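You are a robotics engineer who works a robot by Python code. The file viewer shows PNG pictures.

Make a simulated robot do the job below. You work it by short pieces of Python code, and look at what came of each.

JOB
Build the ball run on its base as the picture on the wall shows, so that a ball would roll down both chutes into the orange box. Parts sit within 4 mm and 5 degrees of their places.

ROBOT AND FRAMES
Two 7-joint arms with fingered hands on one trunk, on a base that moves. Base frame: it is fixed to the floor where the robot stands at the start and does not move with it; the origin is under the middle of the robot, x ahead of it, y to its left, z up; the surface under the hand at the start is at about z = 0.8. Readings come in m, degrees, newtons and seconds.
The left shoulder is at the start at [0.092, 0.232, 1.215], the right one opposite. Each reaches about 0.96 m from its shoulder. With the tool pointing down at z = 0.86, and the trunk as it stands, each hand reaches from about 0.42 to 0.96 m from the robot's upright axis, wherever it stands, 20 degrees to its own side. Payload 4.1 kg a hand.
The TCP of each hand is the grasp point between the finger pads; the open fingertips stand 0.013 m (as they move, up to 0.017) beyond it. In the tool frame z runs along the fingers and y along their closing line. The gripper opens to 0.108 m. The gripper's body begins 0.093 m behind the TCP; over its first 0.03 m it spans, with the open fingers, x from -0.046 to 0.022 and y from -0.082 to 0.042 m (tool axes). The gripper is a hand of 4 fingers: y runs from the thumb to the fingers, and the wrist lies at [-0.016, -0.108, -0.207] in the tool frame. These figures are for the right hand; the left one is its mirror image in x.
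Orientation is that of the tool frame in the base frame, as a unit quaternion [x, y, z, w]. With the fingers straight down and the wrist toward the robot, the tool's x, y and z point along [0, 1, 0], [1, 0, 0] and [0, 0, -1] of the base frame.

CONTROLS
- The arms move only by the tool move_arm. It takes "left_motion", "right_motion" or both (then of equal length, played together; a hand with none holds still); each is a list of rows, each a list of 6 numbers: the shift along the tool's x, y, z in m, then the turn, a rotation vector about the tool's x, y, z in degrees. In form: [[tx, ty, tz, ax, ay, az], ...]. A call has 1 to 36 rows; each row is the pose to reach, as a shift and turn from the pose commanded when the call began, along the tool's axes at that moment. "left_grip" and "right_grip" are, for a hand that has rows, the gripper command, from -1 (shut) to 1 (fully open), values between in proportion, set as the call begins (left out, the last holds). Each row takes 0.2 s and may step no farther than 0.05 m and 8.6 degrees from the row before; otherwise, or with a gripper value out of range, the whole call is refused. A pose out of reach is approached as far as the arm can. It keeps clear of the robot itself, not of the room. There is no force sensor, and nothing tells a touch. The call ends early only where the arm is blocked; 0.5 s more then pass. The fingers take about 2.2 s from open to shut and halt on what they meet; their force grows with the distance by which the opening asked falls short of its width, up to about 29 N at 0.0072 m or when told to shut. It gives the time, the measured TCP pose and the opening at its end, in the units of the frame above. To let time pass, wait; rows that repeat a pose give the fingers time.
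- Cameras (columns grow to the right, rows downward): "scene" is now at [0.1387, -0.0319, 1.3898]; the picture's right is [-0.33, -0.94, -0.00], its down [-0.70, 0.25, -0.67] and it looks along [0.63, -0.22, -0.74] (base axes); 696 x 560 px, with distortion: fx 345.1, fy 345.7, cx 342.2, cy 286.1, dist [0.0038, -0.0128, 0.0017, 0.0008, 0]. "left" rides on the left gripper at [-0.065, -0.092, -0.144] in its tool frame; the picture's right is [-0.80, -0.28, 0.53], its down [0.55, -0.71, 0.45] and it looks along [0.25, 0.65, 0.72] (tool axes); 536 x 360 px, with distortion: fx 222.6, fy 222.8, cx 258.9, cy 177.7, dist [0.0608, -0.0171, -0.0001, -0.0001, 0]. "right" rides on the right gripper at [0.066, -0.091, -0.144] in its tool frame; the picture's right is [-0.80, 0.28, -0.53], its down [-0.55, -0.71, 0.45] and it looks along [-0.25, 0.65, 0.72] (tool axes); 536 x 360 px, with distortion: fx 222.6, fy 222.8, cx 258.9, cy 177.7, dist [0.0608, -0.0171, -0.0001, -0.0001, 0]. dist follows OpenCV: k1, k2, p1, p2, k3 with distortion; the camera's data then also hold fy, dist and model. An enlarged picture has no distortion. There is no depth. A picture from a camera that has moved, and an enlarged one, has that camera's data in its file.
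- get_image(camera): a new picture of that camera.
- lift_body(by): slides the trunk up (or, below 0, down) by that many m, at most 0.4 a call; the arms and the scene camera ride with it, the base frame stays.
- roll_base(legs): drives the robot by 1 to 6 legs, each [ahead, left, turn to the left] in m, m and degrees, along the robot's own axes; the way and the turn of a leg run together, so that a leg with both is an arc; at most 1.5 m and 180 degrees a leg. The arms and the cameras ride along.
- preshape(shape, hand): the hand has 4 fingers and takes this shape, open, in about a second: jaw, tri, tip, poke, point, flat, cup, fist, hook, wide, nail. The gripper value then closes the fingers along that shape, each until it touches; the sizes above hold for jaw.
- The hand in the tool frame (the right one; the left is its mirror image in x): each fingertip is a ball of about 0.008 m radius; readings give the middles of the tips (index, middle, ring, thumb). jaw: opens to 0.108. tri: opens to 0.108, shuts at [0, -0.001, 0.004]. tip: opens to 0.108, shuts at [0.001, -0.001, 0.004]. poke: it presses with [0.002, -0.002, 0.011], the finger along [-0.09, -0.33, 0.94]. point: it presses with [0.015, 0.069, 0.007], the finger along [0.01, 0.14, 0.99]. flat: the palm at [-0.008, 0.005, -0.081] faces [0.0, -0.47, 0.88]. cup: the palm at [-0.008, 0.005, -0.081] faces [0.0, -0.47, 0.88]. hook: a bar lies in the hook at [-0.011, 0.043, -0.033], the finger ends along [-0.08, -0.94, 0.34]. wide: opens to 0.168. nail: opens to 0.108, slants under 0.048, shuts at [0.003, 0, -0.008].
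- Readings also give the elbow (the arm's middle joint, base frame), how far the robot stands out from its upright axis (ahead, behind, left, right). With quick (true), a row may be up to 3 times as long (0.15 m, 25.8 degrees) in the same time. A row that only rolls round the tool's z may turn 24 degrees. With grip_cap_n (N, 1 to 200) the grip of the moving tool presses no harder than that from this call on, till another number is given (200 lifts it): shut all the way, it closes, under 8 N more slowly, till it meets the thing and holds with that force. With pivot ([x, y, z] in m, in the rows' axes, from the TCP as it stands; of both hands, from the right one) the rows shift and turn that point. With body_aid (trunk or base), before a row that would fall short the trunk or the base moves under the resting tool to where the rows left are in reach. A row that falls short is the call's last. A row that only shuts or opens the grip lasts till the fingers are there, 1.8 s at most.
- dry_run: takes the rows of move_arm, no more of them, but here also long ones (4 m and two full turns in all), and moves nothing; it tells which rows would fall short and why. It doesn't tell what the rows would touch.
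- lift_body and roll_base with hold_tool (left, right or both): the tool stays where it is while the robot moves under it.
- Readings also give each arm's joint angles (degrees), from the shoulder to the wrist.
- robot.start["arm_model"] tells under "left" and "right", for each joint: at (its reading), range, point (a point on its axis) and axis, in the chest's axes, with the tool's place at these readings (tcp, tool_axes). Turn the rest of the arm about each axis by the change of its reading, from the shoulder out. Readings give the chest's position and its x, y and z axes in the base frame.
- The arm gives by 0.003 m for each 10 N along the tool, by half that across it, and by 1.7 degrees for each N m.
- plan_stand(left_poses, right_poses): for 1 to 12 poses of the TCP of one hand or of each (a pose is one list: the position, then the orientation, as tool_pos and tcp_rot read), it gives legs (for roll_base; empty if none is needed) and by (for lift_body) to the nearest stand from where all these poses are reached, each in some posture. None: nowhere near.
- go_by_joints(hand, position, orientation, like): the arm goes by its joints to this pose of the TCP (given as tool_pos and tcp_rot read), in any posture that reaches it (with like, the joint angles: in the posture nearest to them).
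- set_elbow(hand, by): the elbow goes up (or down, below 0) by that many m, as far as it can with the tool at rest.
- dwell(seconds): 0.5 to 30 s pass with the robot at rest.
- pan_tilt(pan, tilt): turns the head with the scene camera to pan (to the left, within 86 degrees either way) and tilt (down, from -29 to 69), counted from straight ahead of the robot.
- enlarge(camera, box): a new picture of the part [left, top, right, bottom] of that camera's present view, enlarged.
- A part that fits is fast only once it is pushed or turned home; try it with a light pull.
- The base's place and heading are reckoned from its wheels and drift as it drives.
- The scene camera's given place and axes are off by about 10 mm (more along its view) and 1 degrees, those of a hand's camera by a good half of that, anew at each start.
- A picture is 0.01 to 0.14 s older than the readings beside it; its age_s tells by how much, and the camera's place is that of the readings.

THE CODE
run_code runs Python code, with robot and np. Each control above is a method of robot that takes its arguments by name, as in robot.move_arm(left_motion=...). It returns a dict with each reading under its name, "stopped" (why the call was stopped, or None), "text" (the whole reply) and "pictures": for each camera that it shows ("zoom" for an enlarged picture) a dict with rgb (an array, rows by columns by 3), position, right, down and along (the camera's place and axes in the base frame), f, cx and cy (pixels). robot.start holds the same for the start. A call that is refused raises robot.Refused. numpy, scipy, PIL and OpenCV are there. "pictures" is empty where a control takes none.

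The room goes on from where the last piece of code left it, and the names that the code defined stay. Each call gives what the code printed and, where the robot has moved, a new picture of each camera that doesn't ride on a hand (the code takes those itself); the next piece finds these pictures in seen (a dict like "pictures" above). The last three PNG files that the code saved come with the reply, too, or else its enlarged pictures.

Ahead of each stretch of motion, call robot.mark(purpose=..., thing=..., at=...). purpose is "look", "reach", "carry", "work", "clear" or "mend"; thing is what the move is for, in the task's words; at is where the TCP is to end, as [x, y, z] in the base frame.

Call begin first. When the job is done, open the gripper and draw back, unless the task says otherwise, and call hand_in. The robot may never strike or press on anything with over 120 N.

Request:
begin()

```text
The code runs in /workdir/runs/start0.
clock: 0.0
left_tool_pos: [0.5626, -0.0068, 1.0769]
left_tcp_rot: [0.708, 0.707, 0.0, -0.002]
left_finger_gap: 0.1076
left_shape: jaw
left_fingertips: [[-0.0089, 0.0604, 0.0034], [0.01, 0.062, 0.0041], [0.0274, 0.0619, -0.0001], [0.007, -0.0615, 0.0025]]
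left_joint angles: [94.8, 41.1, -67.8, 107.1, -114.0, 91.4, -95.3]
left_elbow: [0.4541, 0.3412, 1.2943]
right_tool_pos: [0.46, -0.5086, 1.0889]
right_tcp_rot: [0.707, 0.707, 0.001, 0.0]
right_finger_gap: 0.1078
right_shape: jaw
right_fingertips: [[0.0081, 0.0615, 0.0037], [-0.0097, 0.0622, 0.0044], [-0.0282, 0.0619, 0.0], [-0.0069, -0.0608, 0.0025]]
right_joint angles: [3.7, 146.8, -44.8, 127.0, 26.7, 7.6, 100.9]
right_elbow: [0.0802, -0.4675, 1.5]
trunk travel left (down, up): [-0.699, 0.241]
robot x, y, heading: [-0.0025, 0.0018, -0.0]
stands out: [0.644, 0.289, 0.401, 0.584]
chest position: [0.0043, -0.0016, 1.1924]
chest axes: [[1.0, 0.0, -0.0033], [0.0, 1.0, 0.0015], [0.0033, -0.0015, 1.0]]
head pan, tilt: [-19.5, 47.7]
at 0 s; pictures: scene
```

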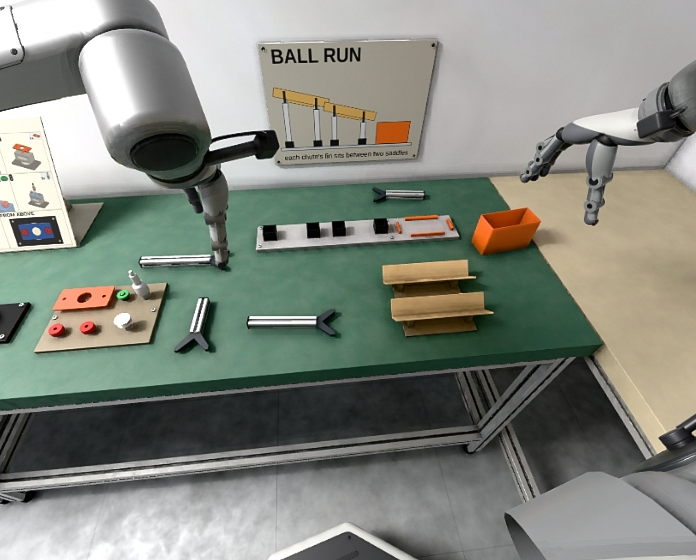

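```python
print(robot.start.keys())
print(robot.start['arm_model'])
p=robot.start['pictures']['scene']
print({k:v for k,v in p.items() if k!='rgb'})
from PIL import Image
def save(p,name):
    Image.fromarray(p['rgb']).save(name)
r=robot.enlarge(camera='scene',box=[250,30,450,180])
print(r.keys()); print(r['text'])
z1=r['pictures']['zoom']; save(z1,'z1.png')
z2=robot.enlarge(camera='scene',box=[245,175,405,275])['pictures']['zoom']; save(z2,'z2.png')
z3=robot.enlarge(camera='scene',box=[385,175,555,275])['pictures']['zoom']; save(z3,'z3.png')
print({k:v for k,v in z3.items() if k!='rgb'}, z3['rgb'].shape)
```

```text
dict_keys(['stopped', 'text', 'clock', 'left_tool_pos', 'left_tcp_rot', 'left_finger_gap', 'left_shape', 'left_fingertips', 'left_joint angles', 'left_elbow', 'right_tool_pos', 'right_tcp_rot', 'right_finger_gap', 'right_shape', 'right_fingertips', 'right_joint angles', 'right_elbow', 'trunk travel left (down, up)', 'robot x, y, heading', 'stands out', 'chest position', 'chest axes', 'head pan, tilt', 'pictures', 'arm_model'])
{'left': {'at': [94.77, 41.1, -67.83, 107.09, -114.04, 91.4, -95.35], 'range': [[-66.0, 170.0], [-23.0, 147.0], [-147.0, 147.0], [2.0, 144.0], [-164.0, 164.0], [-115.0, 115.0], [-172.0, 172.0]], 'point': [[0.0661, 0.1674, 0.0003], [0.0877, 0.2341, 0.0227], [0.1923, 0.276, 0.0451], [0.447, 0.3446, 0.1018], [0.484, 0.2418, 0.1172], [0.4457, 0.0123, 0.0954], [0.4791, 0.0122, 0.0516]], 'axis': [[0.001, -0.9558, -0.2941], [-0.0863, -0.2931, 0.9522], [-0.9103, -0.3651, -0.1949], [0.2326, -0.062, -0.9706], [-0.0596, 0.9952, -0.0778], [0.7918, 0.0946, 0.6035], [-0.6063, 0.0014, 0.7952]], 'slides': [False, False, False, False, False, False, False], 'tcp': [0.5551, -0.0043, -0.111], 'tool_axes': [[-0.0003, 1.0, -0.002], [1.0, 0.0003, 0.0056], [0.0056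, -0.002, -1.0]]}, 'right': {'at': [3.73, 146.82, -44.8, 127.04, 26.73, 7.57, 100.93], 'range': [[-66.0, 170.0], [-23.0, 147.0], [-147.0, 147.0], [2.0, 144.0], [-164.0, 164.0], [-115.0, 115.0], [-172.0, 172.0]], 'point': [[0.0661, -0.1639, 0.0008], [0.0675, -0.2375, 0.0009], [0.0624, -0.3002, 0.097], [0.0741, -0.4649, 0.3105], [0.1527, -0.5034, 0.2435], [0.343, -0.5204, 0.1088], [0.3763, -0.5204, 0.0651]], 'axis': [[-0.001, -0.9549, 0.2969], [-0.9977, -0.0193, -0.0654], [-0.0442, -0.5464, 0.8363], [0.6661, 0.6078, 0.4323], [0.6209, -0.1309, -0.7729], [0.7808, 0.1905, 0.5951], [0.6064, -0.0015, -0.7952]], 'slides': [False, False, False, False, False, False, False], 'tcp': [0.4524, -0.5045, -0.0975], 'tool_axes': [[0.0002, 1.0, -0.0018], [1.0, -0.0002, 0.0057], [0.0057, -0.0018, -1.0]]}}
{'position': array([ 0.1387, -0.0319,  1.3898]), 'right': array([-3.343e-01, -9.425e-01, -3.000e-04]), 'down': array([-0.6992,  0.2482, -0.6704]), 'along': array([ 0.6319, -0.2239, -0.742 ]), 'f': 345.1, 'cx': 342.2, 'cy': 286.1, 'fy': 345.7, 'dist': array([ 0.0038, -0.0128,  0.0017,  0.0008,  0.    ]), 'model': 'radial', 'age_s': 0.023}
dict_keys(['stopped', 'text', '3.46 times; it has an f, cx and cy of its own', 'pictures'])
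3.46 times; it has an f, cx and cy of its own
{'position': array([ 0.1387, -0.0319,  1.3898]), 'right': array([-3.343e-01, -9.425e-01, -3.000e-04]), 'down': array([-0.6992,  0.2482, -0.6704]), 'along': array([ 0.6319, -0.2239, -0.742 ]), 'f': 1411.2, 'cx': -175.0, 'cy': 531.1, 'age_s': 0.023} (562, 696, 3)
at 0 s; pictures: z1.png, z2.png, z3.png
```

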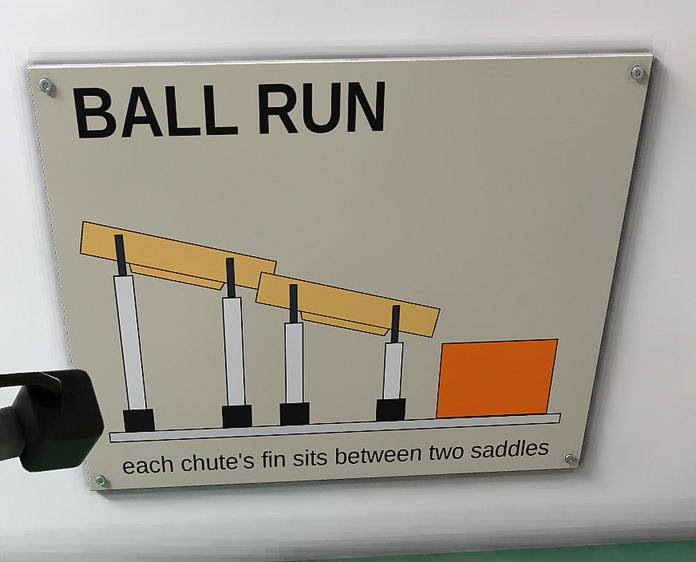

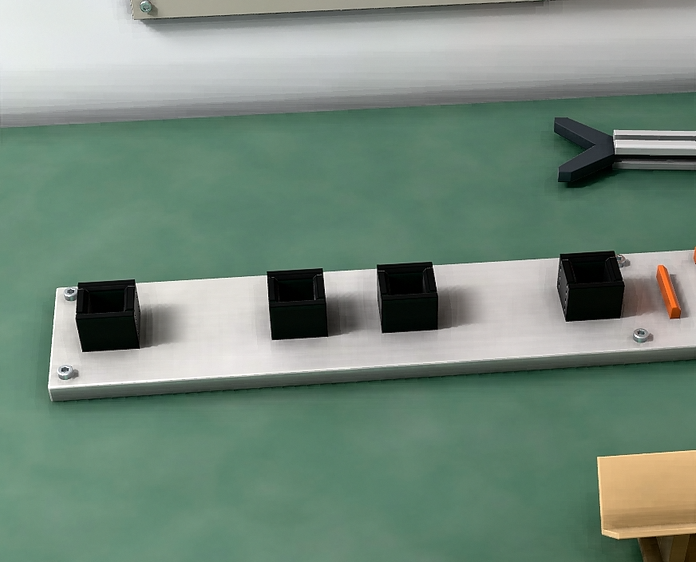

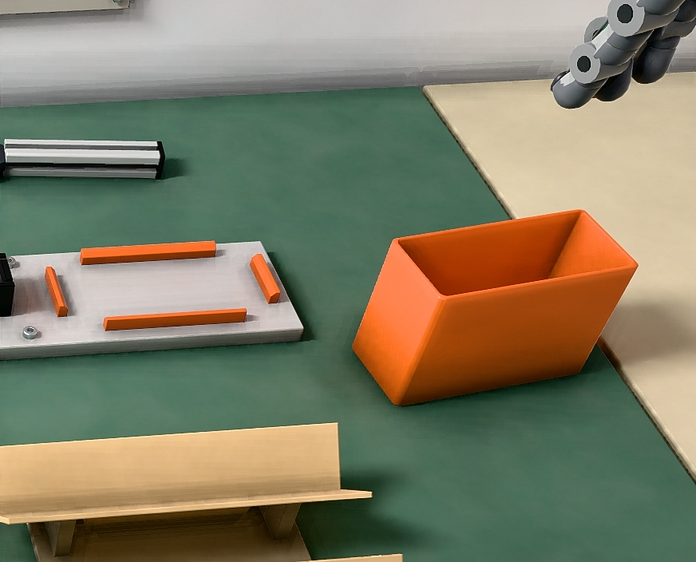

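```python
z4=robot.enlarge(camera='scene',box=[370,245,510,350])['pictures']['zoom']; save(z4,'z4.png')
z5=robot.enlarge(camera='scene',box=[235,280,355,360])['pictures']['zoom']; save(z5,'z5.png')
z6=robot.enlarge(camera='scene',box=[125,240,265,360])['pictures']['zoom']; save(z6,'z6.png')
```

```text
at 0 s; pictures: z4.png, z5.png, z6.png
```

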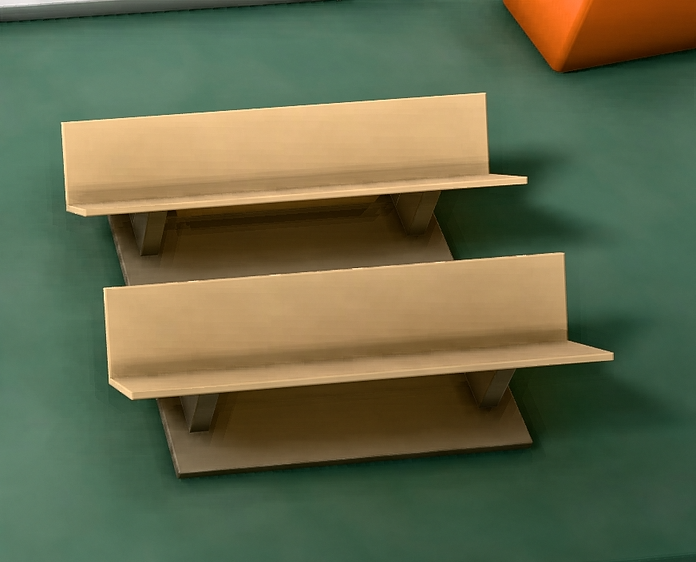

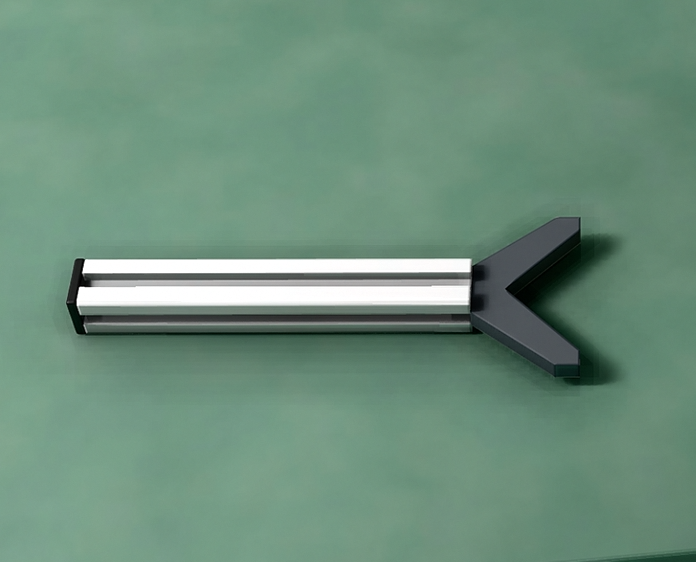

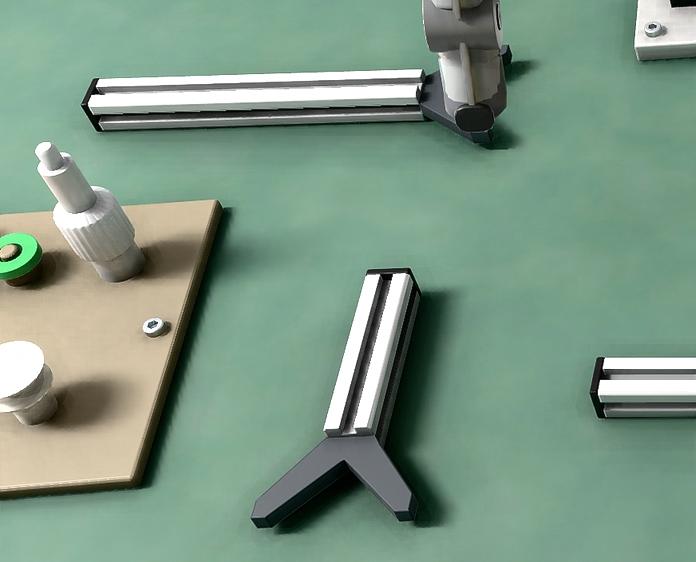

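```python
L0=robot.get_image(camera='left')['pictures']['left']; save(L0,'L0.png')
R0=robot.get_image(camera='right')['pictures']['right']; save(R0,'R0.png')
for p in (L0,R0): print({k:v for k,v in p.items() if k!='rgb'})
```

```text
{'position': array([ 0.4707, -0.0729,  1.2215]), 'right': array([-0.2846, -0.7964, -0.5338]), 'down': array([-0.706 ,  0.5507, -0.4452]), 'along': array([ 0.6485,  0.2501, -0.719 ]), 'f': 222.6, 'cx': 258.9, 'cy': 177.7, 'fy': 222.8, 'dist': array([ 0.0608, -0.0171, -0.0001, -0.0001,  0.    ]), 'model': 'radial', 'age_s': 0.035}
{'position': array([ 0.3681, -0.4407,  1.235 ]), 'right': array([ 0.2824, -0.799 ,  0.5309]), 'down': array([-0.7071, -0.5473, -0.4477]), 'along': array([ 0.6483, -0.2489, -0.7196]), 'f': 222.6, 'cx': 258.9, 'cy': 177.7, 'fy': 222.8, 'dist': array([ 0.0608, -0.0171, -0.0001, -0.0001,  0.    ]), 'model': 'radial', 'age_s': 0.029}
at 0 s; pictures: L0.png, R0.png
```

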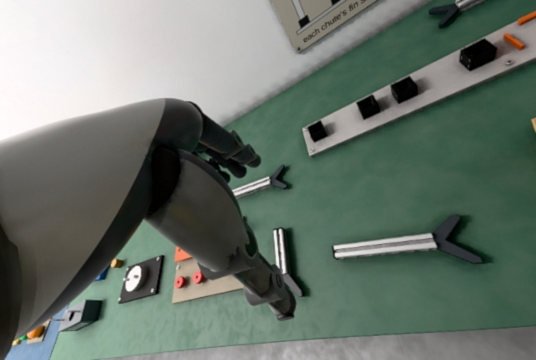

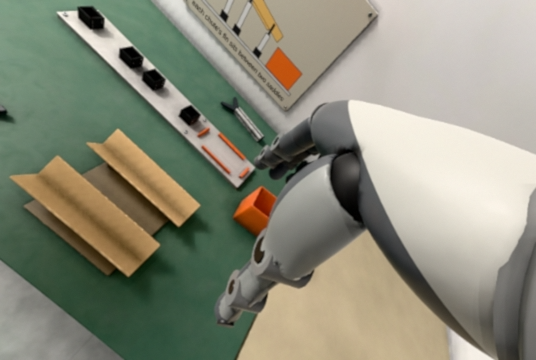

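```python
import cv2
from scipy.spatial.transform import Rotation as Rot
np.set_printoptions(precision=4,suppress=True,linewidth=160)
def ray(p,uv):
    u,v=uv
    f=p['f']; fy=p.get('fy',f)
    if 'dist' in p:
        K=np.array([[f,0,p['cx']],[0,fy,p['cy']],[0,0,1]])
        x,y=cv2.undistortPoints(np.array([[[u,v]]],float),K,np.array(p['dist'],float))[0,0]
    else:
        x,y=(u-p['cx'])/f,(v-p['cy'])/fy
    d=x*np.array(p['right'])+y*np.array(p['down'])+np.array(p['along'])
    return np.array(p['position'],float),d/np.linalg.norm(d)
def onz(p,uv,z):
    o,d=ray(p,uv); return o+d*(z-o[2])/d[2]
def proj(p,X):
    X=np.atleast_2d(X)-np.array(p['position'])
    c=np.stack([X@p['right'],X@p['down'],X@p['along']],1)
    f=p['f']; fy=p.get('fy',f)
    K=np.array([[f,0,p['cx']],[0,fy,p['cy']],[0,0,1]])
    uv,_=cv2.projectPoints(c,np.zeros(3),np.zeros(3),K,np.array(p.get('dist',np.zeros(5)),float))
    return uv[:,0]
def tri(*obs):
    A=np.zeros((3,3)); b=np.zeros(3); rs=[]
    for p,uv in obs:
        o,d=ray(p,uv); M=np.eye(3)-np.outer(d,d); A+=M; b+=M@o; rs.append((o,M))
    X=np.linalg.solve(A,b)
    return X,[round(float(np.linalg.norm(M@(X-o))),4) for o,M in rs]
def zoom(cam,box,name):
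    p=robot.enlarge(camera=cam,box=list(box))['pictures']['zoom']; save(p,name); return p
S0=robot.start['pictures']['scene']
zl1=zoom('left',[290,50,430,170],'zl1.png')
zl2=zoom('left',[420,0,536,100],'zl2.png')
zl3=zoom('left',[320,190,500,300],'zl3.png')
```

```text
at 0 s; pictures: zl1.png, zl2.png, zl3.png
```

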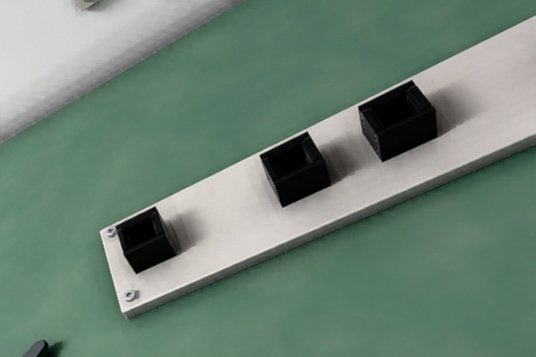

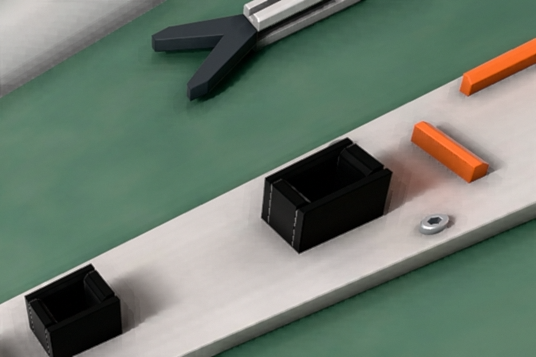

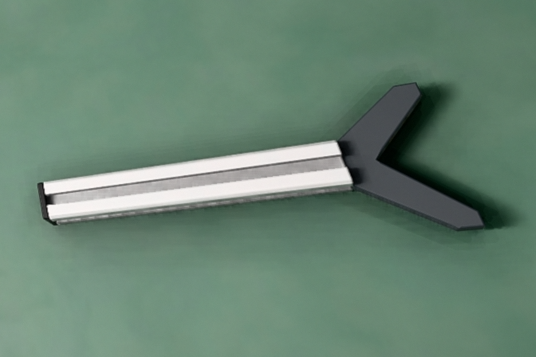

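```python
zr1=zoom('right',[45,0,185,110],'zr1.png')
zr2=zoom('right',[165,85,305,245],'zr2.png')
zr3=zoom('right',[0,115,210,290],'zr3.png')
```

```text
at 0 s; pictures: zr1.png, zr2.png, zr3.png
```

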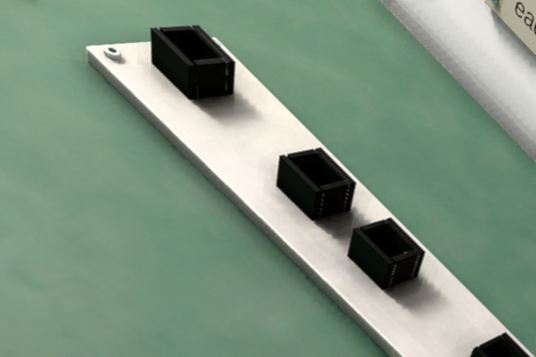

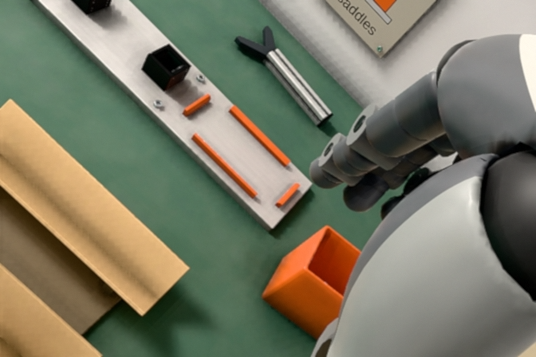

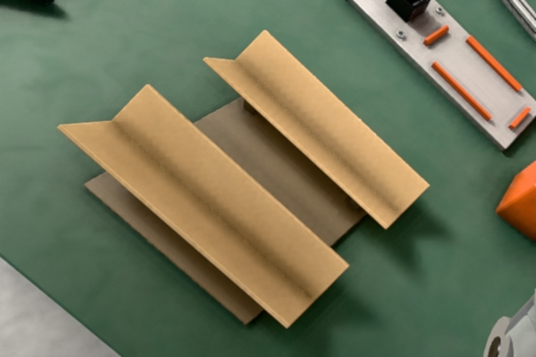

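```python
F={
'screwFL':[(z2,(66,372)),(zl1,(130.5,295)),(zr1,(113,52))],
'screwBL':[(z2,(71,293)),(zl1,(112,232))],
'screwFR':[(z2,(641,335)),(zl2,(434,222)),(zr2,(158,104)),(z3,(30,332))],
'baseFLtop':[(z2,(48,388)),(zl1,(123,313)),(zr1,(87,47))],
'baseBLtop':[(z2,(56,288)),(zl1,(99,231))],
'baseFRtop':[(z3,(303,329)),(zr2,(271,226))],
'baseBRtop':[(z3,(261,241)),(zr2,(312,184))],
's1FLtop':[(z2,(76,316)),(zl1,(124,252)),(zr1,(150,28))],
's1FRtop':[(z2,(134,312)),(zl1,(166,235)),(zr1,(194,66))],
's1BRtop':[(z2,(135,279)),(zl1,(155,207)),(zr1,(235,62))],
's4FRtop':[(z2,(625,283)),(zl2,(392,173))],
's4FLtop':[(z2,(569,287)),(zl2,(304,212))],
'c1BL':[(z4,(62,122)),(zr3,(265,30))],
'c1BR':[(z4,(485,93)),(zr3,(430,185))],
'c1FR':[(z4,(527,178)),(zr3,(386,229))],
'c1FL':[(z4,(85,210)),(zr3,(204,58))],
'c2BL':[(z4,(104,288)),(zr3,(148,84))],
'c2BR':[(z4,(564,253)),(zr3,(349,266))],
'c2FR':[(z4,(613,354)),(zr3,(286,328))],
'c2FL':[(z4,(132,394)),(zr3,(58,126))],
'rackFL':[(z4,(177,474)),(zr3,(84,184))],
'rackFR':[(z4,(532,442)),(zr3,(246,323))],
'boxFLtop':[(z3,(442,297)),(zr2,(306,266))],
'boxBLtop':[(z3,(394,239)),(zr2,(327,226))],
'p2crotch':[(z5,(505,289)),(zl3,(376,159))],
'p2footback':[(z5,(76,259)),(zl3,(38,183))],
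}
for k,v in F.items():
    X,e=tri(*v); print(k,X,e)
```

```text
screwFL [ 0.7959 -0.0664  0.8381] [0.0109, 0.011, 0.0005]
screwBL [ 0.8407 -0.081   0.8565] [0.0112, 0.0112]
screwFR [ 0.7193 -0.3759  0.8376] [0.0061, 0.009, 0.0045, 0.0062]
baseFLtop [ 0.7899 -0.0548  0.8342] [0.011, 0.0111, 0.0005]
baseBLtop [ 0.8615 -0.0743  0.8458] [0.0112, 0.0112]
baseFRtop [ 0.6804 -0.5402  0.8218] [0.0017, 0.0017]
baseBRtop [ 0.7669 -0.5634  0.821 ] [0.0033, 0.0033]
s1FLtop [ 0.8112 -0.0792  0.8614] [0.0111, 0.0111, 0.0023]
s1FRtop [ 0.8058 -0.1096  0.8598] [0.0106, 0.0099, 0.0009]
s1BRtop [ 0.8336 -0.1162  0.8601] [0.0105, 0.0097, 0.0012]
s4FRtop [ 0.7132 -0.3528  0.8881] [0.0036, 0.0036]
s4FLtop [ 0.7187 -0.3228  0.8903] [0.0046, 0.0046]
c1BL [ 0.6178 -0.2962  0.8575] [0.0017, 0.0017]
c1BR [ 0.5734 -0.4849  0.8549] [0.0019, 0.0019]
c1FR [ 0.5191 -0.4709  0.8569] [0.0031, 0.0031]
c1FL [ 0.5656 -0.2836  0.8582] [0.0019, 0.0019]
c2BL [ 0.5256 -0.2737  0.8569] [0.0014, 0.0014]
c2BR [ 0.48   -0.4621  0.8551] [0.002, 0.002]
c2FR [ 0.4268 -0.4479  0.8573] [0.003, 0.003]
c2FL [ 0.4729 -0.2612  0.8576] [0.0018, 0.0018]
rackFL [ 0.4594 -0.2806  0.8124] [0.0019, 0.0019]
rackFR [ 0.4249 -0.4238  0.8127] [0.0021, 0.0021]
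boxFLtop [ 0.6127 -0.5671  0.8908] [0.0015, 0.0015]
boxBLtop [ 0.6654 -0.5723  0.8912] [0.0027, 0.0027]
p2crotch [ 0.541  -0.1398  0.83  ] [0.0087, 0.0087]
p2footback [ 0.6069 -0.0018  0.8204] [0.0092, 0.0092]
at 0 s; pictures: none, as the robot has not moved
```

```python
def pose(r,h):
    return np.array(r[h+'_tool_pos'],float),Rot.from_quat(r[h+'_tcp_rot']).as_matrix()
def tips(r,h):
    P,R=pose(r,h); return P+np.array(r[h+'_fingertips'])@R.T
st=robot.start
from PIL import ImageDraw
def mark_img(p,pts,name,rad=None,gain=1.0):
    im=Image.fromarray(np.clip(p['rgb']*gain,0,255).astype(np.uint8)); d=ImageDraw.Draw(im)
    for X in pts:
        u,v=proj(p,X)[0]
        rr=3 if rad is None else rad*p['f']/np.dot(X-p['position'],p['along'])
        d.ellipse([u-rr,v-rr,u+rr,v+rr],outline=(255,0,0))
    im.save(name)
zt1=zoom('scene',[505,135,621,231],'zt1.png'); mark_img(zt1,tips(st,'right'),'zt1.png',0.008)
zt2=zoom('scene',[160,185,276,281],'zt2.png'); mark_img(zt2,tips(st,'left'),'zt2.png',0.008)
zs=zoom('scene',[290,195,406,265],'zs.png')
Image.fromarray((255*(zs['rgb']/255.)**0.45).astype(np.uint8)).save('zs.png')
print(proj(zt1,tips(st,'right')),proj(zt2,tips(st,'left')))
```

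```text
[[160.2813 253.9445]
 [208.0163 244.0551]
 [267.1418 219.6108]
 [544.5739 484.9753]] [[410.9199 132.6731]
 [338.3504 145.3799]
 [265.93   145.1553]
 [405.2802 441.0802]]
at 0 s; pictures: zt1.png, zt2.png, zs.png
```

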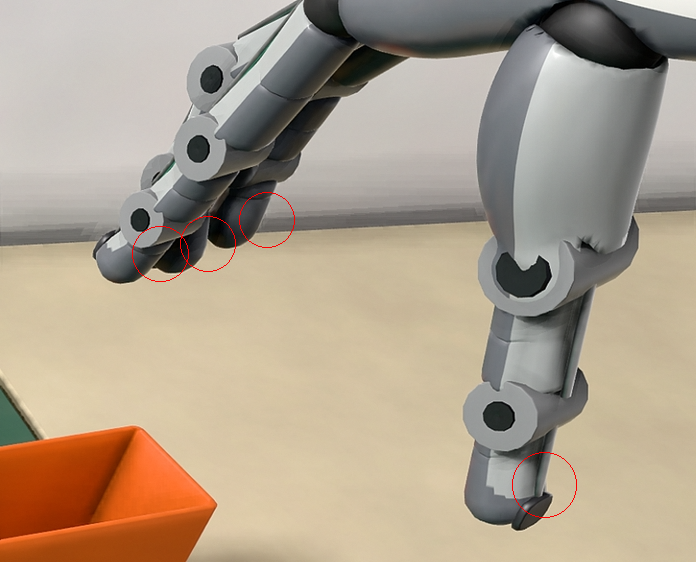

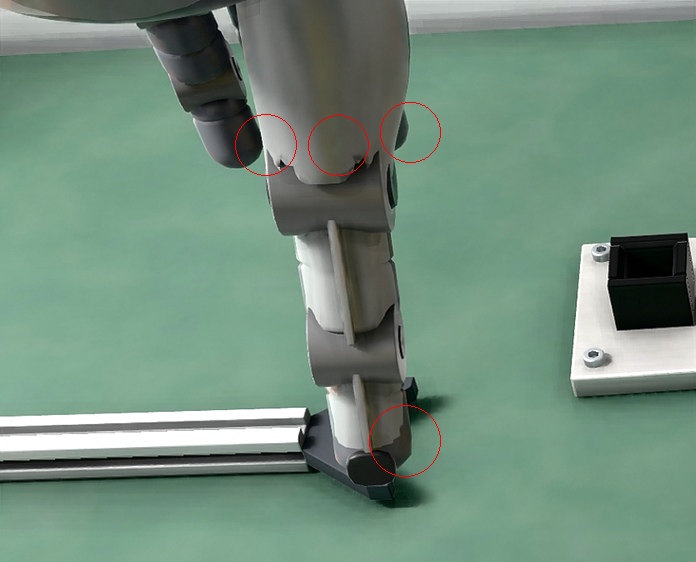

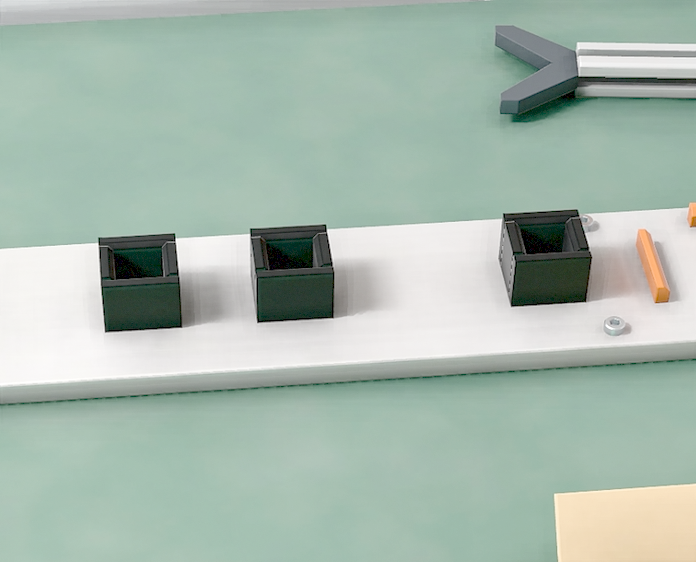

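```python
zt3=zoom('left',[190,120,280,180],'zt3.png'); mark_img(zt3,tips(st,'left'),'zt3.png',0.008,1.8)
zt4=zoom('right',[245,120,335,180],'zt4.png'); mark_img(zt4,tips(st,'right'),'zt4.png',0.008,1.3)
zt5=zoom('left',[230,270,320,330],'zt5.png'); mark_img(zt5,tips(st,'left'),'zt5.png',0.008,1.8)
zt6=zoom('right',[190,270,280,330],'zt6.png'); mark_img(zt6,tips(st,'right'),'zt6.png',0.008,1.5)
def tile(names,out,cols=2):
    ims=[Image.open(n) for n in names]; w=max(i.width for i in ims); h=max(i.height for i in ims)
    rows=(len(ims)+cols-1)//cols; T=Image.new('RGB',(w*cols,h*rows))
    for k,i in enumerate(ims): T.paste(i,((k%cols)*w,(k//cols)*h))
    T.save(out)
import os
tile(['zt3.png','zt4.png','zt5.png','zt6.png'],'t.png')
for n in ['zt3.png','zt4.png','zt5.png','zt6.png']: os.remove(n)
for z,h in((zt3,'left'),(zt4,'right'),(zt5,'left'),(zt6,'right')): print(proj(z,tips(st,h)),z['rgb'].shape)
```

```text
[[ 350.627   282.3201]
 [ 262.8338  340.3235]
 [ 169.2484  385.6588]
 [ 515.9658 1124.3498]] (357, 536, 3)
[[ 153.0182  291.1523]
 [ 233.5593  348.4444]
 [ 331.8733  397.2664]
 [ -11.7068 1124.9469]] (357, 536, 3)
[[ 113.0531 -605.7707]
 [  24.5545 -547.3012]
 [ -69.783  -501.6016]
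 [ 279.7205  243.0251]] (357, 536, 3)
[[ 480.2096 -596.8917]
 [ 561.4339 -539.1137]
 [ 660.5817 -489.8775]
 [ 314.0874  243.9753]] (357, 536, 3)
at 0 s; pictures: t.png
```

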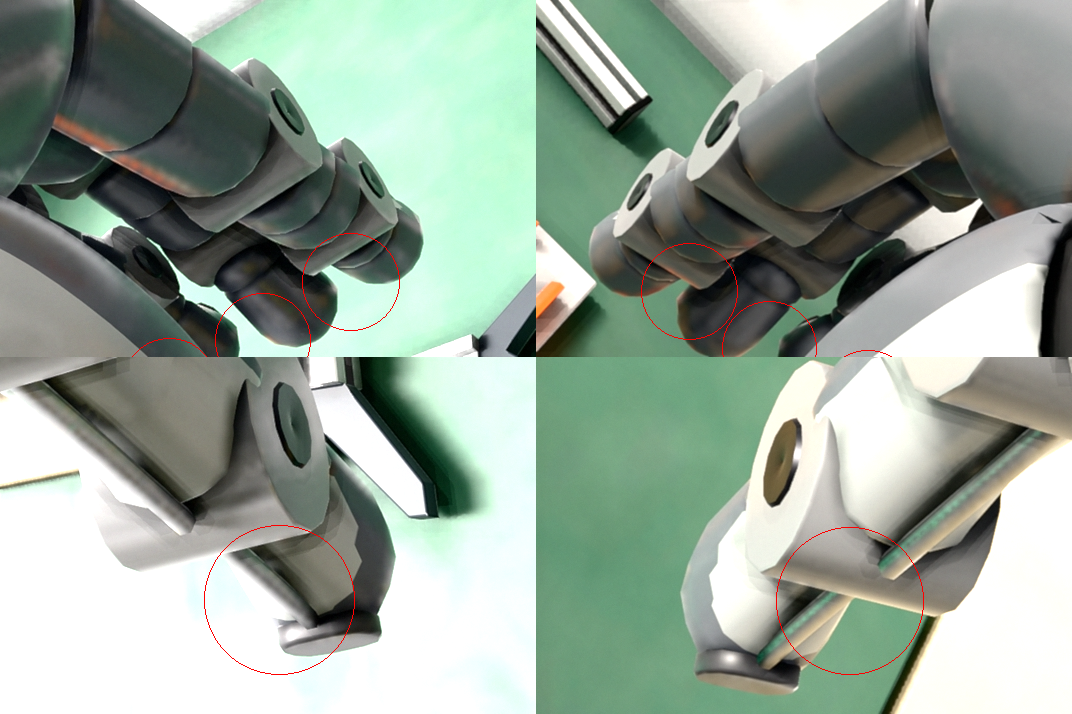

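```python
from scipy.optimize import least_squares
def tag(p,cam,st_): p['cam']=cam; p['st']=st_; return p
for p in (S0,z1,z2,z3,z4,z5,z6,zt1,zt2,zs): tag(p,'scene',0)
for p in (L0,zl1,zl2,zl3,zt3,zt5): tag(p,'left',0)
for p in (R0,zr1,zr2,zr3,zt4,zt6): tag(p,'right',0)
CAL={c:np.zeros(6) for c in ('scene','left','right')}
def camRT(p,cal=None):
    e=(CAL if cal is None else cal)[p['cam']]
    R=np.stack([p['right'],p['down'],p['along']],1).astype(float)
    U,_,Vt=np.linalg.svd(R); R=U@Vt
    return R@Rot.from_rotvec(e[3:]).as_matrix(), np.array(p['position'])+R@e[:3]
def cor(p):
    R,t=camRT(p); q=dict(p); q['position']=t; q['right'],q['down'],q['along']=R.T; return q
def norm_xy(p,uv):
    o,d=ray(dict(p,right=np.array([1,0,0.]),down=np.array([0,1,0.]),along=np.array([0,0,1.])),uv); return d[:2]/d[2]
tl,tr=tips(st,'left'),tips(st,'right')
KN=[(zt1,(122,256),tr[0]),(zt1,(180,247),tr[1]),(zt1,(234,223),tr[2]),(zt1,(496,495),tr[3]),(zt2,(233,140),tl[2]),(zt2,(373,450),tl[3]),
(zt3,(376,237),tl[0]),(zt3,(291,301),tl[1]),(zt5,(320,205),tl[3]),(zt4,(101,249),tr[0]),(zt4,(190,312),tr[1]),(zt6,(222,237),tr[3])]
def BA(F,KN,samez,pxs=2.0):
    names=list(F); X0=np.array([tri(*[(cor(p),uv) for p,uv in F[n]])[0] for n in names])
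    ob=[(i,p,norm_xy(p,uv)) for i,n in enumerate(names) for p,uv in F[n]]
    kn=[(X,p,norm_xy(p,uv)) for p,uv,X in KN]
    cams=['scene','left','right']
    def res(x):
        cal={c:x[6*i:6*i+6] for i,c in enumerate(cams)}; X=x[18:].reshape(-1,3); r=[]; cache={}
        def RT(p):
            k=(p['cam'],p['st'])
            if k not in cache: cache[k]=camRT(p,cal)
            return cache[k]
        for i,p,xy in ob:
            R,t=RT(p); c=(X[i]-t)@R; r+=list((c[:2]/c[2]-xy)*p['f']/pxs)
        for Xk,p,xy in kn:
            R,t=RT(p); c=(Xk-t)@R; r+=list((c[:2]-xy*c[2])/0.0012)
        for g in samez:
            z=np.array([X[names.index(n)][2] for n in g]); r+=list((z-z.mean())/0.0004)
        for c in cams:
            s=1 if c=='scene' else 0.6
            r+=list(cal[c][:3]/(s*np.array([0.008,0.008,0.012])))+list(cal[c][3:]/(s*np.radians(0.8)))
        return np.array(r)
    s=least_squares(res,np.r_[np.concatenate([CAL[c] for c in cams]),X0.ravel()],loss='soft_l1',x_scale=0.01)
    for i,c in enumerate(cams): CAL[c]=s.x[6*i:6*i+6]; print(c,CAL[c][:3]*1000,np.degrees(CAL[c][3:]))
    return dict(zip(names,s.x[18:].reshape(-1,3)))
samez=[['screwFL','screwBL','screwFR'],['baseFLtop','baseBLtop','baseFRtop','baseBRtop'],['s1FLtop','s1FRtop','s1BRtop','s4FRtop','s4FLtop'],
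['c1BL','c1BR','c1FR','c1FL','c2BL','c2BR','c2FR','c2FL'],['rackFL','rackFR'],['boxFLtop','boxBLtop']]
X=BA(F,KN,samez)
for k in X: print(k,X[k],[np.round(proj(cor(p),X[k])[0]-uv,1).tolist() for p,uv in F[k]])
print([np.round(proj(cor(p),Xk)[0]-uv,1).tolist() for p,uv,Xk in KN])
```

```text
scene [ 2.8298 -8.6849 -1.5955] [-0.904   0.5816 -0.1052]
left [-2.9707  6.1666  3.1468] [-0.0738 -0.5026 -0.1821]
right [8.3992 4.6393 7.0935] [-0.3823  0.0778 -0.2217]
screwFL [ 0.8128 -0.0663  0.8156] [[0.1, -0.8], [-0.4, 0.7], [-0.2, 0.7]]
screwBL [ 0.8808 -0.0827  0.8156] [[0.4, 0.2], [-0.6, -0.1]]
screwFR [ 0.7332 -0.3911  0.8156] [[-0.1, -0.7], [0.3, 1.1], [0.3, -0.4], [0.2, -0.5]]
baseFLtop [ 0.8061 -0.0546  0.8123] [[0.8, -0.3], [-0.7, -0.4], [-0.7, 0.1]]
baseBLtop [ 0.8932 -0.0752  0.8123] [[0.0, -0.3], [0.1, 0.3]]
baseFRtop [ 0.6819 -0.5568  0.8124] [[-0.9, -0.1], [0.4, 1.9]]
baseBRtop [ 0.7687 -0.5795  0.8124] [[-0.3, 0.6], [0.9, -0.0]]
s1FLtop [ 0.8302 -0.0793  0.8383] [[0.1, 1.0], [-0.2, 2.7], [2.5, -0.7]]
s1FRtop [ 0.8236 -0.1115  0.8382] [[0.4, 0.1], [-0.4, -1.3], [-0.7, -0.0]]
s1BRtop [ 0.8526 -0.1183  0.8382] [[-0.2, 0.2], [0.5, -0.7], [-0.2, -0.4]]
s4FRtop [ 0.7536 -0.387   0.8382] [[-0.8, 1.6], [0.0, -1.2]]
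s4FLtop [ 0.7621 -0.3556  0.8382] [[0.1, 0.2], [-0.1, -0.1]]
c1BL [ 0.6198 -0.3088  0.8492] [[0.1, -0.1], [-0.2, -0.2]]
c1BR [ 0.573  -0.4989  0.8492] [[-0.1, -0.6], [-0.6, 0.7]]
c1FR [ 0.5206 -0.4859  0.8493] [[0.1, 1.1], [1.0, -1.3]]
c1FL [ 0.568  -0.2961  0.8493] [[-0.1, 0.5], [0.5, -0.3]]
c2BL [ 0.5269 -0.2859  0.8492] [[0.2, -0.8], [-0.9, 0.2]]
c2BR [ 0.4797 -0.4762  0.8492] [[-0.1, -0.7], [-0.6, 0.9]]
c2FR [ 0.4272 -0.4627  0.8493] [[0.1, 1.4], [1.0, -1.1]]
c2FL [ 0.4743 -0.2732  0.8492] [[0.2, 0.1], [-0.0, -0.3]]
rackFL [ 0.4599 -0.293   0.8034] [[0.1, -0.5], [-0.5, 0.3]]
rackFR [ 0.4245 -0.4388  0.8035] [[-0.7, 0.0], [0.6, 1.3]]
boxFLtop [ 0.6115 -0.5808  0.8867] [[-0.4, -0.8], [-0.5, 1.4]]
boxBLtop [ 0.6649 -0.5861  0.8867] [[0.1, 0.3], [0.3, -0.4]]
p2crotch [ 0.5449 -0.1424  0.813 ] [[-0.1, 0.1], [0.1, -0.1]]
p2footback [ 0.6045 -0.0016  0.8184] [[0.2, 0.0], [-0.2, 0.1]]
[[5.6, 0.7], [-4.9, -0.3], [-0.1, -0.5], [6.5, -1.3], [-1.3, 3.0], [-1.2, -3.8], [4.0, 4.7], [-0.6, 0.3], [-0.1, -4.3], [0.9, 2.8], [-4.0, 0.1], [1.8, -10.1]]
at 0 s; pictures: none, as the robot has not moved
```

```python
zD=tag(zoom('scene',[352,160,468,230],'zD.png'),'scene',0)
zC=tag(zoom('scene',[140,280,256,370],'zC.png'),'scene',0)
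u=X['baseFRtop']-X['baseFLtop']; print('L',np.linalg.norm(u),np.degrees(np.arctan2(u[1],u[0])))
def ax(p,a,b,z=0.82):
    A=onz(cor(p),a,z);B=onz(cor(p),b,z); d=B-A; print(A,B,'len',np.linalg.norm(d),'dir',np.degrees(np.arctan2(d[1],d[0])))
print('A'); ax(z6,(88,87),(421,78))
print('B'); ax(z5,(71,280),(471,279))
print('C'); ax(z6,(388,269),(348,432))
print('D'); ax(z3,(163,151),(5,149))
print('table front'); ax(S0,(0,400),(603,344),0.80)
print('table back'); ax(S0,(100,198),(489,177),0.80)
print('box top'); 
for uv in ((394,239),(583,210),(637,265),(442,297)): print(onz(cor(z3),uv,0.8867))
print('box bottom')
for uv in ((353,347),(397,406),(581,372)): print(onz(cor(z3),uv,0.80))
print('rails')
for uv in ((80,250),(215,241),(104,319),(246,309),(48,266),(61,308),(257,254),(274,293)): print(onz(cor(z3),uv,0.819))
print('floor things', onz(cor(S0),(475,452),0), onz(cor(S0),(345,523),0.3), onz(cor(S0),(696,475),0.8), onz(cor(S0),(590,357),0.8))
```

```text
L 0.517352922586633 -103.88786688034352
A
[0.8585 0.2124 0.82  ] [0.8096 0.0531 0.82  ] len 0.16659802520335795 dir -107.07425066174345
B
[0.5948 0.0016 0.82  ] [ 0.5482 -0.1312  0.82  ] len 0.14071621394074024 dir -109.31146169682842
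C
[0.6855 0.0803 0.82  ] [0.5994 0.1043 0.82  ] len 0.08937682119493778 dir 164.45283005886373
D
[ 0.8749 -0.562   0.82  ] [ 0.9141 -0.4563  0.82  ] len 0.11271860413733582 dir 69.63238748082246
table front
[0.5834 0.4502 0.8   ] [ 0.3121 -0.6631  0.8   ] len 1.145945830059465 dir -103.6915560532511
table back
[1.1949 0.3378 0.8   ] [ 0.9128 -0.8187  0.8   ] len 1.1904132845883562 dir -103.70912358781024
box top
[ 0.6652 -0.5863  0.8867]
[ 0.6517 -0.7117  0.8867]
[ 0.5978 -0.7057  0.8867]
[ 0.6109 -0.5806  0.8867]
box bottom
[ 0.6674 -0.5889  0.8   ]
[ 0.6119 -0.5834  0.8   ]
[ 0.5996 -0.7111  0.8   ]
rails
[ 0.7931 -0.4553  0.819 ]
[ 0.7721 -0.5448  0.819 ]
[ 0.7252 -0.438   0.819 ]
[ 0.7042 -0.5277  0.819 ]
[ 0.7848 -0.4279  0.819 ]
[ 0.7438 -0.4172  0.819 ]
[ 0.7508 -0.564   0.819 ]
[ 0.7121 -0.553   0.819 ]
floor things [ 0.3366 -0.6545  0.    ] [ 0.261  -0.0964  0.3   ] [ 0.0738 -0.6129  0.8   ] [ 0.298  -0.6147  0.8   ]
at 0 s; pictures: zD.png, zC.png
```

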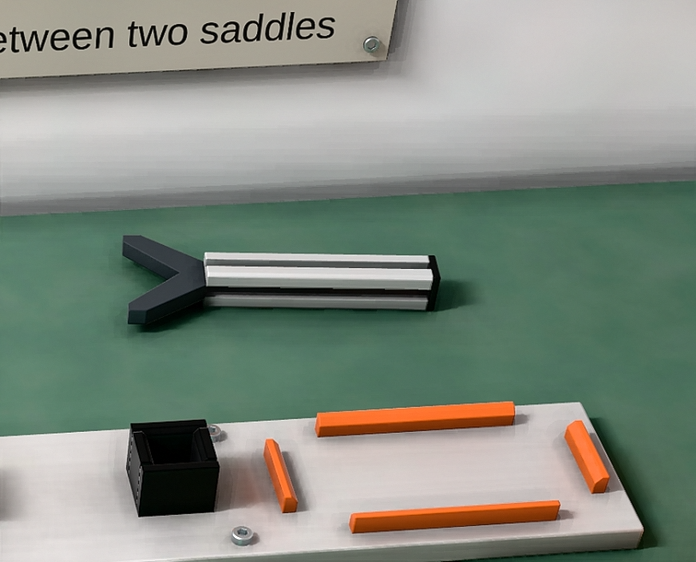

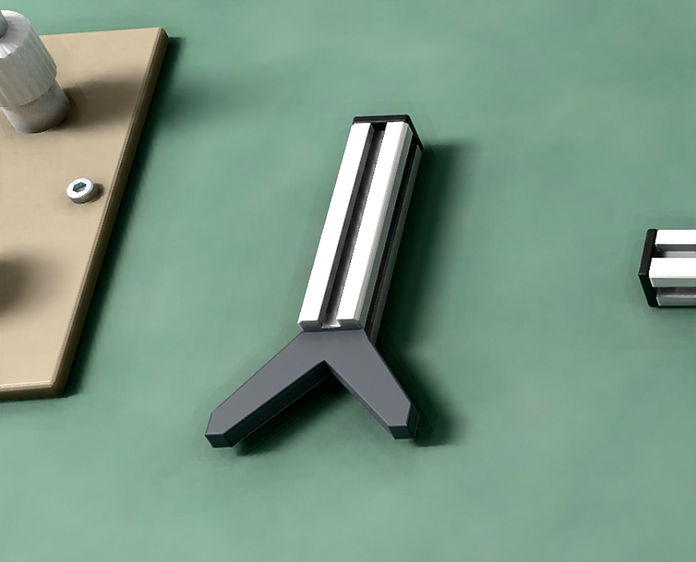

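```python
AM=st['arm_model']
def rotm(a,deg): return Rot.from_rotvec(np.array(a,float)/np.linalg.norm(a)*np.radians(deg)).as_matrix()
def FK(h,q,full=False):
    m=AM[h]; R=np.eye(3); t=np.zeros(3); pts=[]; axs=[]
    for i in range(7):
        pnt=np.array(m['point'][i]); a=np.array(m['axis'][i])
        pts.append(R@pnt+t); axs.append(R@a)
        Ri=rotm(a,q[i]-m['at'][i]); t=t+R@(pnt-Ri@pnt); R=R@Ri
    P=R@np.array(m['tcp'])+t; Rt=R@np.array(m['tool_axes']).T
    return (P,Rt,np.array(pts),np.array(axs)) if full else (P,Rt)
def IK(h,P,R,q0,w=0.002,it=120):
    q=np.array(q0,float); rg=np.array(AM[h]['range']); mid=rg.mean(1); hw=(rg[:,1]-rg[:,0])/2
    for k in range(it):
        p,Rt,pts,axs=FK(h,q,True)
        e=np.r_[P-p,0.3*Rot.from_matrix(R@Rt.T).as_rotvec()]
        J=np.vstack([np.cross(axs,p-pts).T,0.3*axs.T])
        Ji=J.T@np.linalg.inv(J@J.T+1e-4*np.eye(6))
        g=-((q-mid)/hw)**3*0.15*(k<it-25)
        dq=Ji@e+(np.eye(7)-Ji@J)@g
        dq*=min(1,0.2/np.abs(dq).max())
        q=np.clip(q+np.degrees(dq),rg[:,0],rg[:,1])
    p,Rt,pts,axs=FK(h,q,True)
    return q,np.linalg.norm(P-p),np.degrees(np.linalg.norm(Rot.from_matrix(R@Rt.T).as_rotvec())),pts
UP=np.array([0,0,1.])
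def dirv(deg): return np.array([np.cos(np.radians(deg)),np.sin(np.radians(deg)),0])
def Rdown(yaw):
    y=dirv(yaw); z=-UP; return np.stack([np.cross(y,z),y,z],1)
def Rtilt(yaw,tilt):  # tilt>0: fingers point toward the tool's +x (left)
    return Rdown(yaw)@rotm([0,1,0],tilt)
TH=-13.8
def poses(al=25):
    s1=np.array([0.8414,-0.0988,0]); U=dirv(TH-90)
    return [('right','D',np.array([0.905,-0.48,0.813]),Rtilt(-20.4,-al)),
    ('right','s3',s1+U*0.176+UP*0.90,Rtilt(TH,90-al)),
    ('right','C',np.array([0.62,0.098,0.813]),Rtilt(74.5,-al)),
    ('right','s4',s1+U*0.285+UP*0.877,Rtilt(TH,90-al)),
    ('right','box',np.array([0.632,-0.646,0.865]),Rdown(-6)),
    ('right','boxp',np.array([0.748,-0.49,0.877]),Rdown(TH)),
    ('right','c1',np.array([0.57,-0.397,0.845]),Rdown(TH)),
    ('right','c1p',s1+U*0.23+UP*0.96,Rtilt(TH,12.5)),
    ('right','c2',np.array([0.477,-0.3745,0.845]),Rdown(TH)),
    ('right','c2p',s1+U*0.056+UP*1.01,Rtilt(TH,12.5)),
    ('left','B',np.array([0.562,-0.09,0.813]),Rtilt(-19.3,20)),
    ('left','s2',s1+U*0.112+UP*0.91,Rtilt(TH,-70)),
    ('left','A',np.array([0.826,0.107,0.813]),Rtilt(-17,20)),
    ('left','s1',s1+UP*0.92,Rtilt(TH,-70))]
def test(bx,by,bh,dz):
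    Rc=rotm(UP,bh); pc=np.array([bx,by,1.1924+dz])+Rc@np.array([0.006,0,0])
    q={h:AM[h]['at'] for h in AM}
    for h,n,P,R in poses():
        q[h],ep,er,pts=IK(h,Rc.T@(P-pc),Rc.T@R,q[h])
        print(h,n,np.round(q[h]),round(ep,4),round(er,1),'elbow',np.round(Rc@pts[3]+pc,2))
test(0.097,-0.024,TH,-0.05)
```

```text
right D [-66. 147.  41.  79.  59. -40.  97.] 0.4309 41.7 elbow [ 0.27 -0.56  1.32]
right s3 [-66. 147.  75. 105. -49. -26. 172.] 0.4193 74.2 elbow [ 0.28 -0.55  1.34]
right C [-66. 147.  57. 135.  -1. -59.  90.] 0.4703 53.2 elbow [ 0.28 -0.55  1.33]
right s4 [ -60.  147.   -3.   82. -102.  -44.  172.] 0.408 123.2 elbow [ 0.25 -0.56  1.33]
right box [-64. 147. -12.  84. -99. -27. 172.] 0.2747 63.1 elbow [ 0.25 -0.57  1.32]
right boxp [-66. 147.  39.  94.  52. -18.  97.] 0.1513 15.3 elbow [ 0.27 -0.56  1.32]
right c1 [-66. 147.  33. 127.  17. -40. 129.] 0.0454 5.7 elbow [ 0.27 -0.56  1.32]
right c1p [-66. 147.  57. 100.  64. -29.  97.] 0.1786 17.0 elbow [ 0.28 -0.55  1.33]
right c2 [-66. 147.  25. 142.   6. -51. 136.] 0.0108 1.5 elbow [ 0.27 -0.56  1.32]
right c2p [-66. 147.  71. 102.  66. -45. 106.] 0.3085 28.0 elbow [ 0.28 -0.55  1.33]
left B [ 107.   20. -113.  117. -121.   79.  -65.] 0.0 0.0 elbow [0.59 0.05 1.26]
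left s2 [  83.   44. -103.   73. -112.  -16.  -72.] 0.0 0.0 elbow [0.62 0.25 1.16]
left A [  84.   60.  -99.   95. -131.   58. -117.] 0.0 0.0 elbow [0.59 0.34 1.2 ]
left s1 [  37.   35.  -24.   72.  -79.   39. -161.] 0.0 0.0 elbow [0.52 0.31 0.91]
at 0 s; pictures: none, as the robot has not moved
```

```python
def IK(h,P,R,q0,w=0.01):
    rg=np.array(AM[h]['range']); mid=rg.mean(1); hw=(rg[:,1]-rg[:,0])/2
    q0=np.clip(np.array(q0,float),rg[:,0]+0.01,rg[:,1]-0.01)
    def f(q):
        p,Rt=FK(h,q)
        return np.r_[P-p,0.3*Rot.from_matrix(R@Rt.T).as_rotvec(),w*((q-mid)/hw)**3]
    def jac(q):
        p,Rt,pts,axs=FK(h,q,True)
        return np.vstack([-np.vstack([np.cross(axs,p-pts).T,0.3*axs.T])*np.pi/180,np.diag(w*3*((q-mid)/hw)**2/hw)])
    s=least_squares(f,q0,jac=jac,bounds=(rg[:,0],rg[:,1]),x_scale=50,max_nfev=80); q=s.x
    p,Rt,pts,axs=FK(h,q,True)
    return q,np.linalg.norm(P-p),np.degrees(np.linalg.norm(Rot.from_matrix(R@Rt.T).as_rotvec())),pts
test(0.097,-0.024,TH,-0.05)
def pl(P,R): return list(map(float,P))+list(map(float,Rot.from_matrix(R).as_quat()))
r=robot.plan_stand(left_poses=[pl(P,R) for h,n,P,R in poses() if h=='left'],right_poses=[pl(P,R) for h,n,P,R in poses() if h=='right'])
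print(r['text'])
```

```text
right D [-66. 147.  41. 106.  39. -33.  93.] 0.2646 19.7 elbow [ 0.27 -0.56  1.32]
right s3 [-66. 147.  51. 116. 136.  15.  47.] 0.1696 7.3 elbow [ 0.28 -0.56  1.32]
right C [-66. 147.  56. 141.   9. -13.  61.] 0.3369 10.7 elbow [ 0.28 -0.55  1.33]
right s4 [-66. 147.  39. 113. 113.  21.  67.] 0.1389 10.1 elbow [ 0.27 -0.56  1.32]
right box [-66. 147.  23.  96.  87.  -0.  46.] 0.0201 1.0 elbow [ 0.27 -0.56  1.31]
right boxp [-66. 147.  38. 106.  43. -20.  99.] 0.0908 4.6 elbow [ 0.27 -0.56  1.32]
right c1 [-66. 147.  31. 129.  18. -37. 126.] 0.0265 1.7 elbow [ 0.27 -0.56  1.32]
right c1p [-66. 147.  55. 114.  53. -26. 102.] 0.1105 6.9 elbow [ 0.28 -0.55  1.33]
right c2 [-66. 147.  24. 142.   6. -49. 135.] 0.005 0.5 elbow [ 0.27 -0.56  1.32]
right c2p [-66. 147.  67. 121.  53. -32. 108.] 0.1975 14.0 elbow [ 0.28 -0.55  1.33]
left B [ 107.   20. -113.  117. -121.   79.  -64.] 0.0001 0.0 elbow [0.59 0.05 1.26]
left s2 [  83.   44. -103.   73. -113.  -16.  -72.] 0.0001 0.0 elbow [0.62 0.25 1.15]
left A [  84.   60.  -99.   95. -131.   58. -117.] 0.0001 0.0 elbow [0.59 0.34 1.2 ]
left s1 [  86.   54. -111.   74. -124.  -26.  -58.] 0.0001 0.0 elbow [0.61 0.3  1.19]
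legs: [[0.15, -0.075, 0.0]]
by: -0.3
at 0 s; pictures: scene
```

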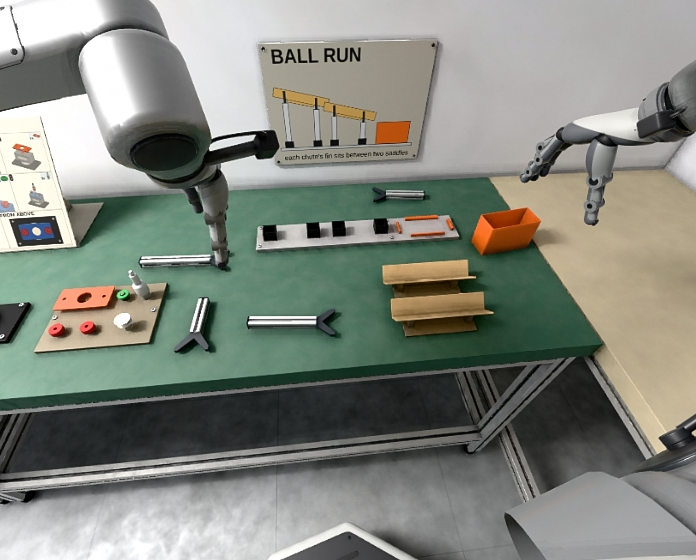

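```python
rng=np.random.default_rng(0)
def chestframe(bx,by,bh,dz):
    Rc=rotm(UP,bh); return Rc,np.array([bx,by,1.1924+dz])+Rc@np.array([0.006,0,0])
def multi(h,P,R,Rc,pc,n=14):
    rg=np.array(AM[h]['range']); out=[]
    for k in range(n):
        q,ep,er,pts=IK(h,Rc.T@(P-pc),Rc.T@R,rng.uniform(rg[:,0],rg[:,1]))
        if ep<0.002 and er<0.5 and not any(np.abs(q-o[0]).max()<8 for o in out): out.append((q,Rc@pts[3]+pc))
    return out
Rc,pc=chestframe(0.11,-0.03,TH,-0.05)
for h,n,P,R in poses():
    if h=='right':
        print(n)
        for q,e in multi(h,P,R,Rc,pc): print('   ',np.round(q),np.round(e,2))
```

```text
D
    [ 71.  22. -72.  41.  35. -65.  45.] [ 0.49 -0.4   1.05]
    [ 68.  19. -61.  39.  27. -66.  41.] [ 0.49 -0.39  1.03]
    [  82.   22.  -94.   20. -111.   52. -152.] [ 0.51 -0.38  1.11]
s3
    [ 36.  37. -34.  99.  62. -36.  65.] [ 0.32 -0.52  0.91]
    [  83.   54. -105.   99.  126.   15.   44.] [ 0.41 -0.56  1.18]
    [  47.  -19.   60.   83. -153.   91.  172.] [ 0.41 -0.21  0.89]
    [  38.   37.  -31.   76.  -86.   34. -153.] [ 0.33 -0.52  0.92]
    [100. -13. 133.  83. -25. -92. -41.] [ 0.52 -0.18  1.15]
C
    [  47.   -0.  -50.   97. -151.   75.  159.] [ 0.42 -0.29  0.89]
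    [ 70.  10. -88. 108.  26. -62.  29.] [ 0.5  -0.33  1.01]
    [ 107.    6. -104.   94. -134.   35. -132.] [ 0.52 -0.23  1.23]
s4
    [ 62.  63. -89.  93.  57.  12.  96.] [ 0.32 -0.61  1.1 ]
    [ 93.  -3. 147.  89. 148.  99. 116.] [ 0.53 -0.26  1.12]
    [  30.   33.  -11.   69.  -85.   50. -169.] [ 0.3  -0.51  0.89]
    [  84.   58. -115.   73. -129.  -30.  -57.] [ 0.39 -0.57  1.19]
    [ 29.  38. -17.  94.  79. -45.  41.] [ 0.28 -0.53  0.9 ]
box
    [ 88.   4. 108.  85. -48. -83. -84.] [ 0.53 -0.32  1.12]
    [ 91.   4. 125. 102. 134.  82.  73.] [ 0.53 -0.31  1.13]
    [ 39.  81. -49. 104.  64. -46.  33.] [ 0.18 -0.66  1.12]
    [  97.   81. -137.   85.  -40.   11.  156.] [ 0.25 -0.63  1.27]
boxp
    [ 61.  63. -68. 103.  49. -60.  63.] [ 0.32 -0.61  1.11]
    [100. -16. 128. 102. 134.  63.  96.] [ 0.51 -0.17  1.15]
    [  82.   65.  -91.   82. -107.   44. -134.] [ 0.35 -0.6   1.2 ]
c1
    [ 47.  72. -70. 138.  28. -74.  86.] [ 0.24 -0.64  1.09]
    [  68.   75.  -77.  124. -132.   63. -103.] [ 0.28 -0.64  1.17]
    [120. -17. 147. 123. -45. -61. -99.] [ 0.49 -0.12  1.25]
c1p
    [121. -21. 135.  84. -68. -59. -45.] [ 0.48 -0.1   1.25]
    [  90.   56.  -86.   85. -103.   49. -119.] [ 0.41 -0.55  1.23]
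    [ 75.  54. -72. 106.  55. -63.  80.] [ 0.4  -0.57  1.15]
    [122. -22. 145. 105. 126.  60. 110.] [ 0.47 -0.09  1.24]
c2
    [  47.   78.  -56.  141. -137.   76. -101.] [ 0.22 -0.65  1.12]
c2p
    [ 101.   36.  -88.   74. -101.   56. -109.] [ 0.49 -0.43  1.27]
    [ 91.  36. -79.  96.  59. -68.  91.] [ 0.49 -0.45  1.2 ]
at 0 s; pictures: none, as the robot has not moved
```

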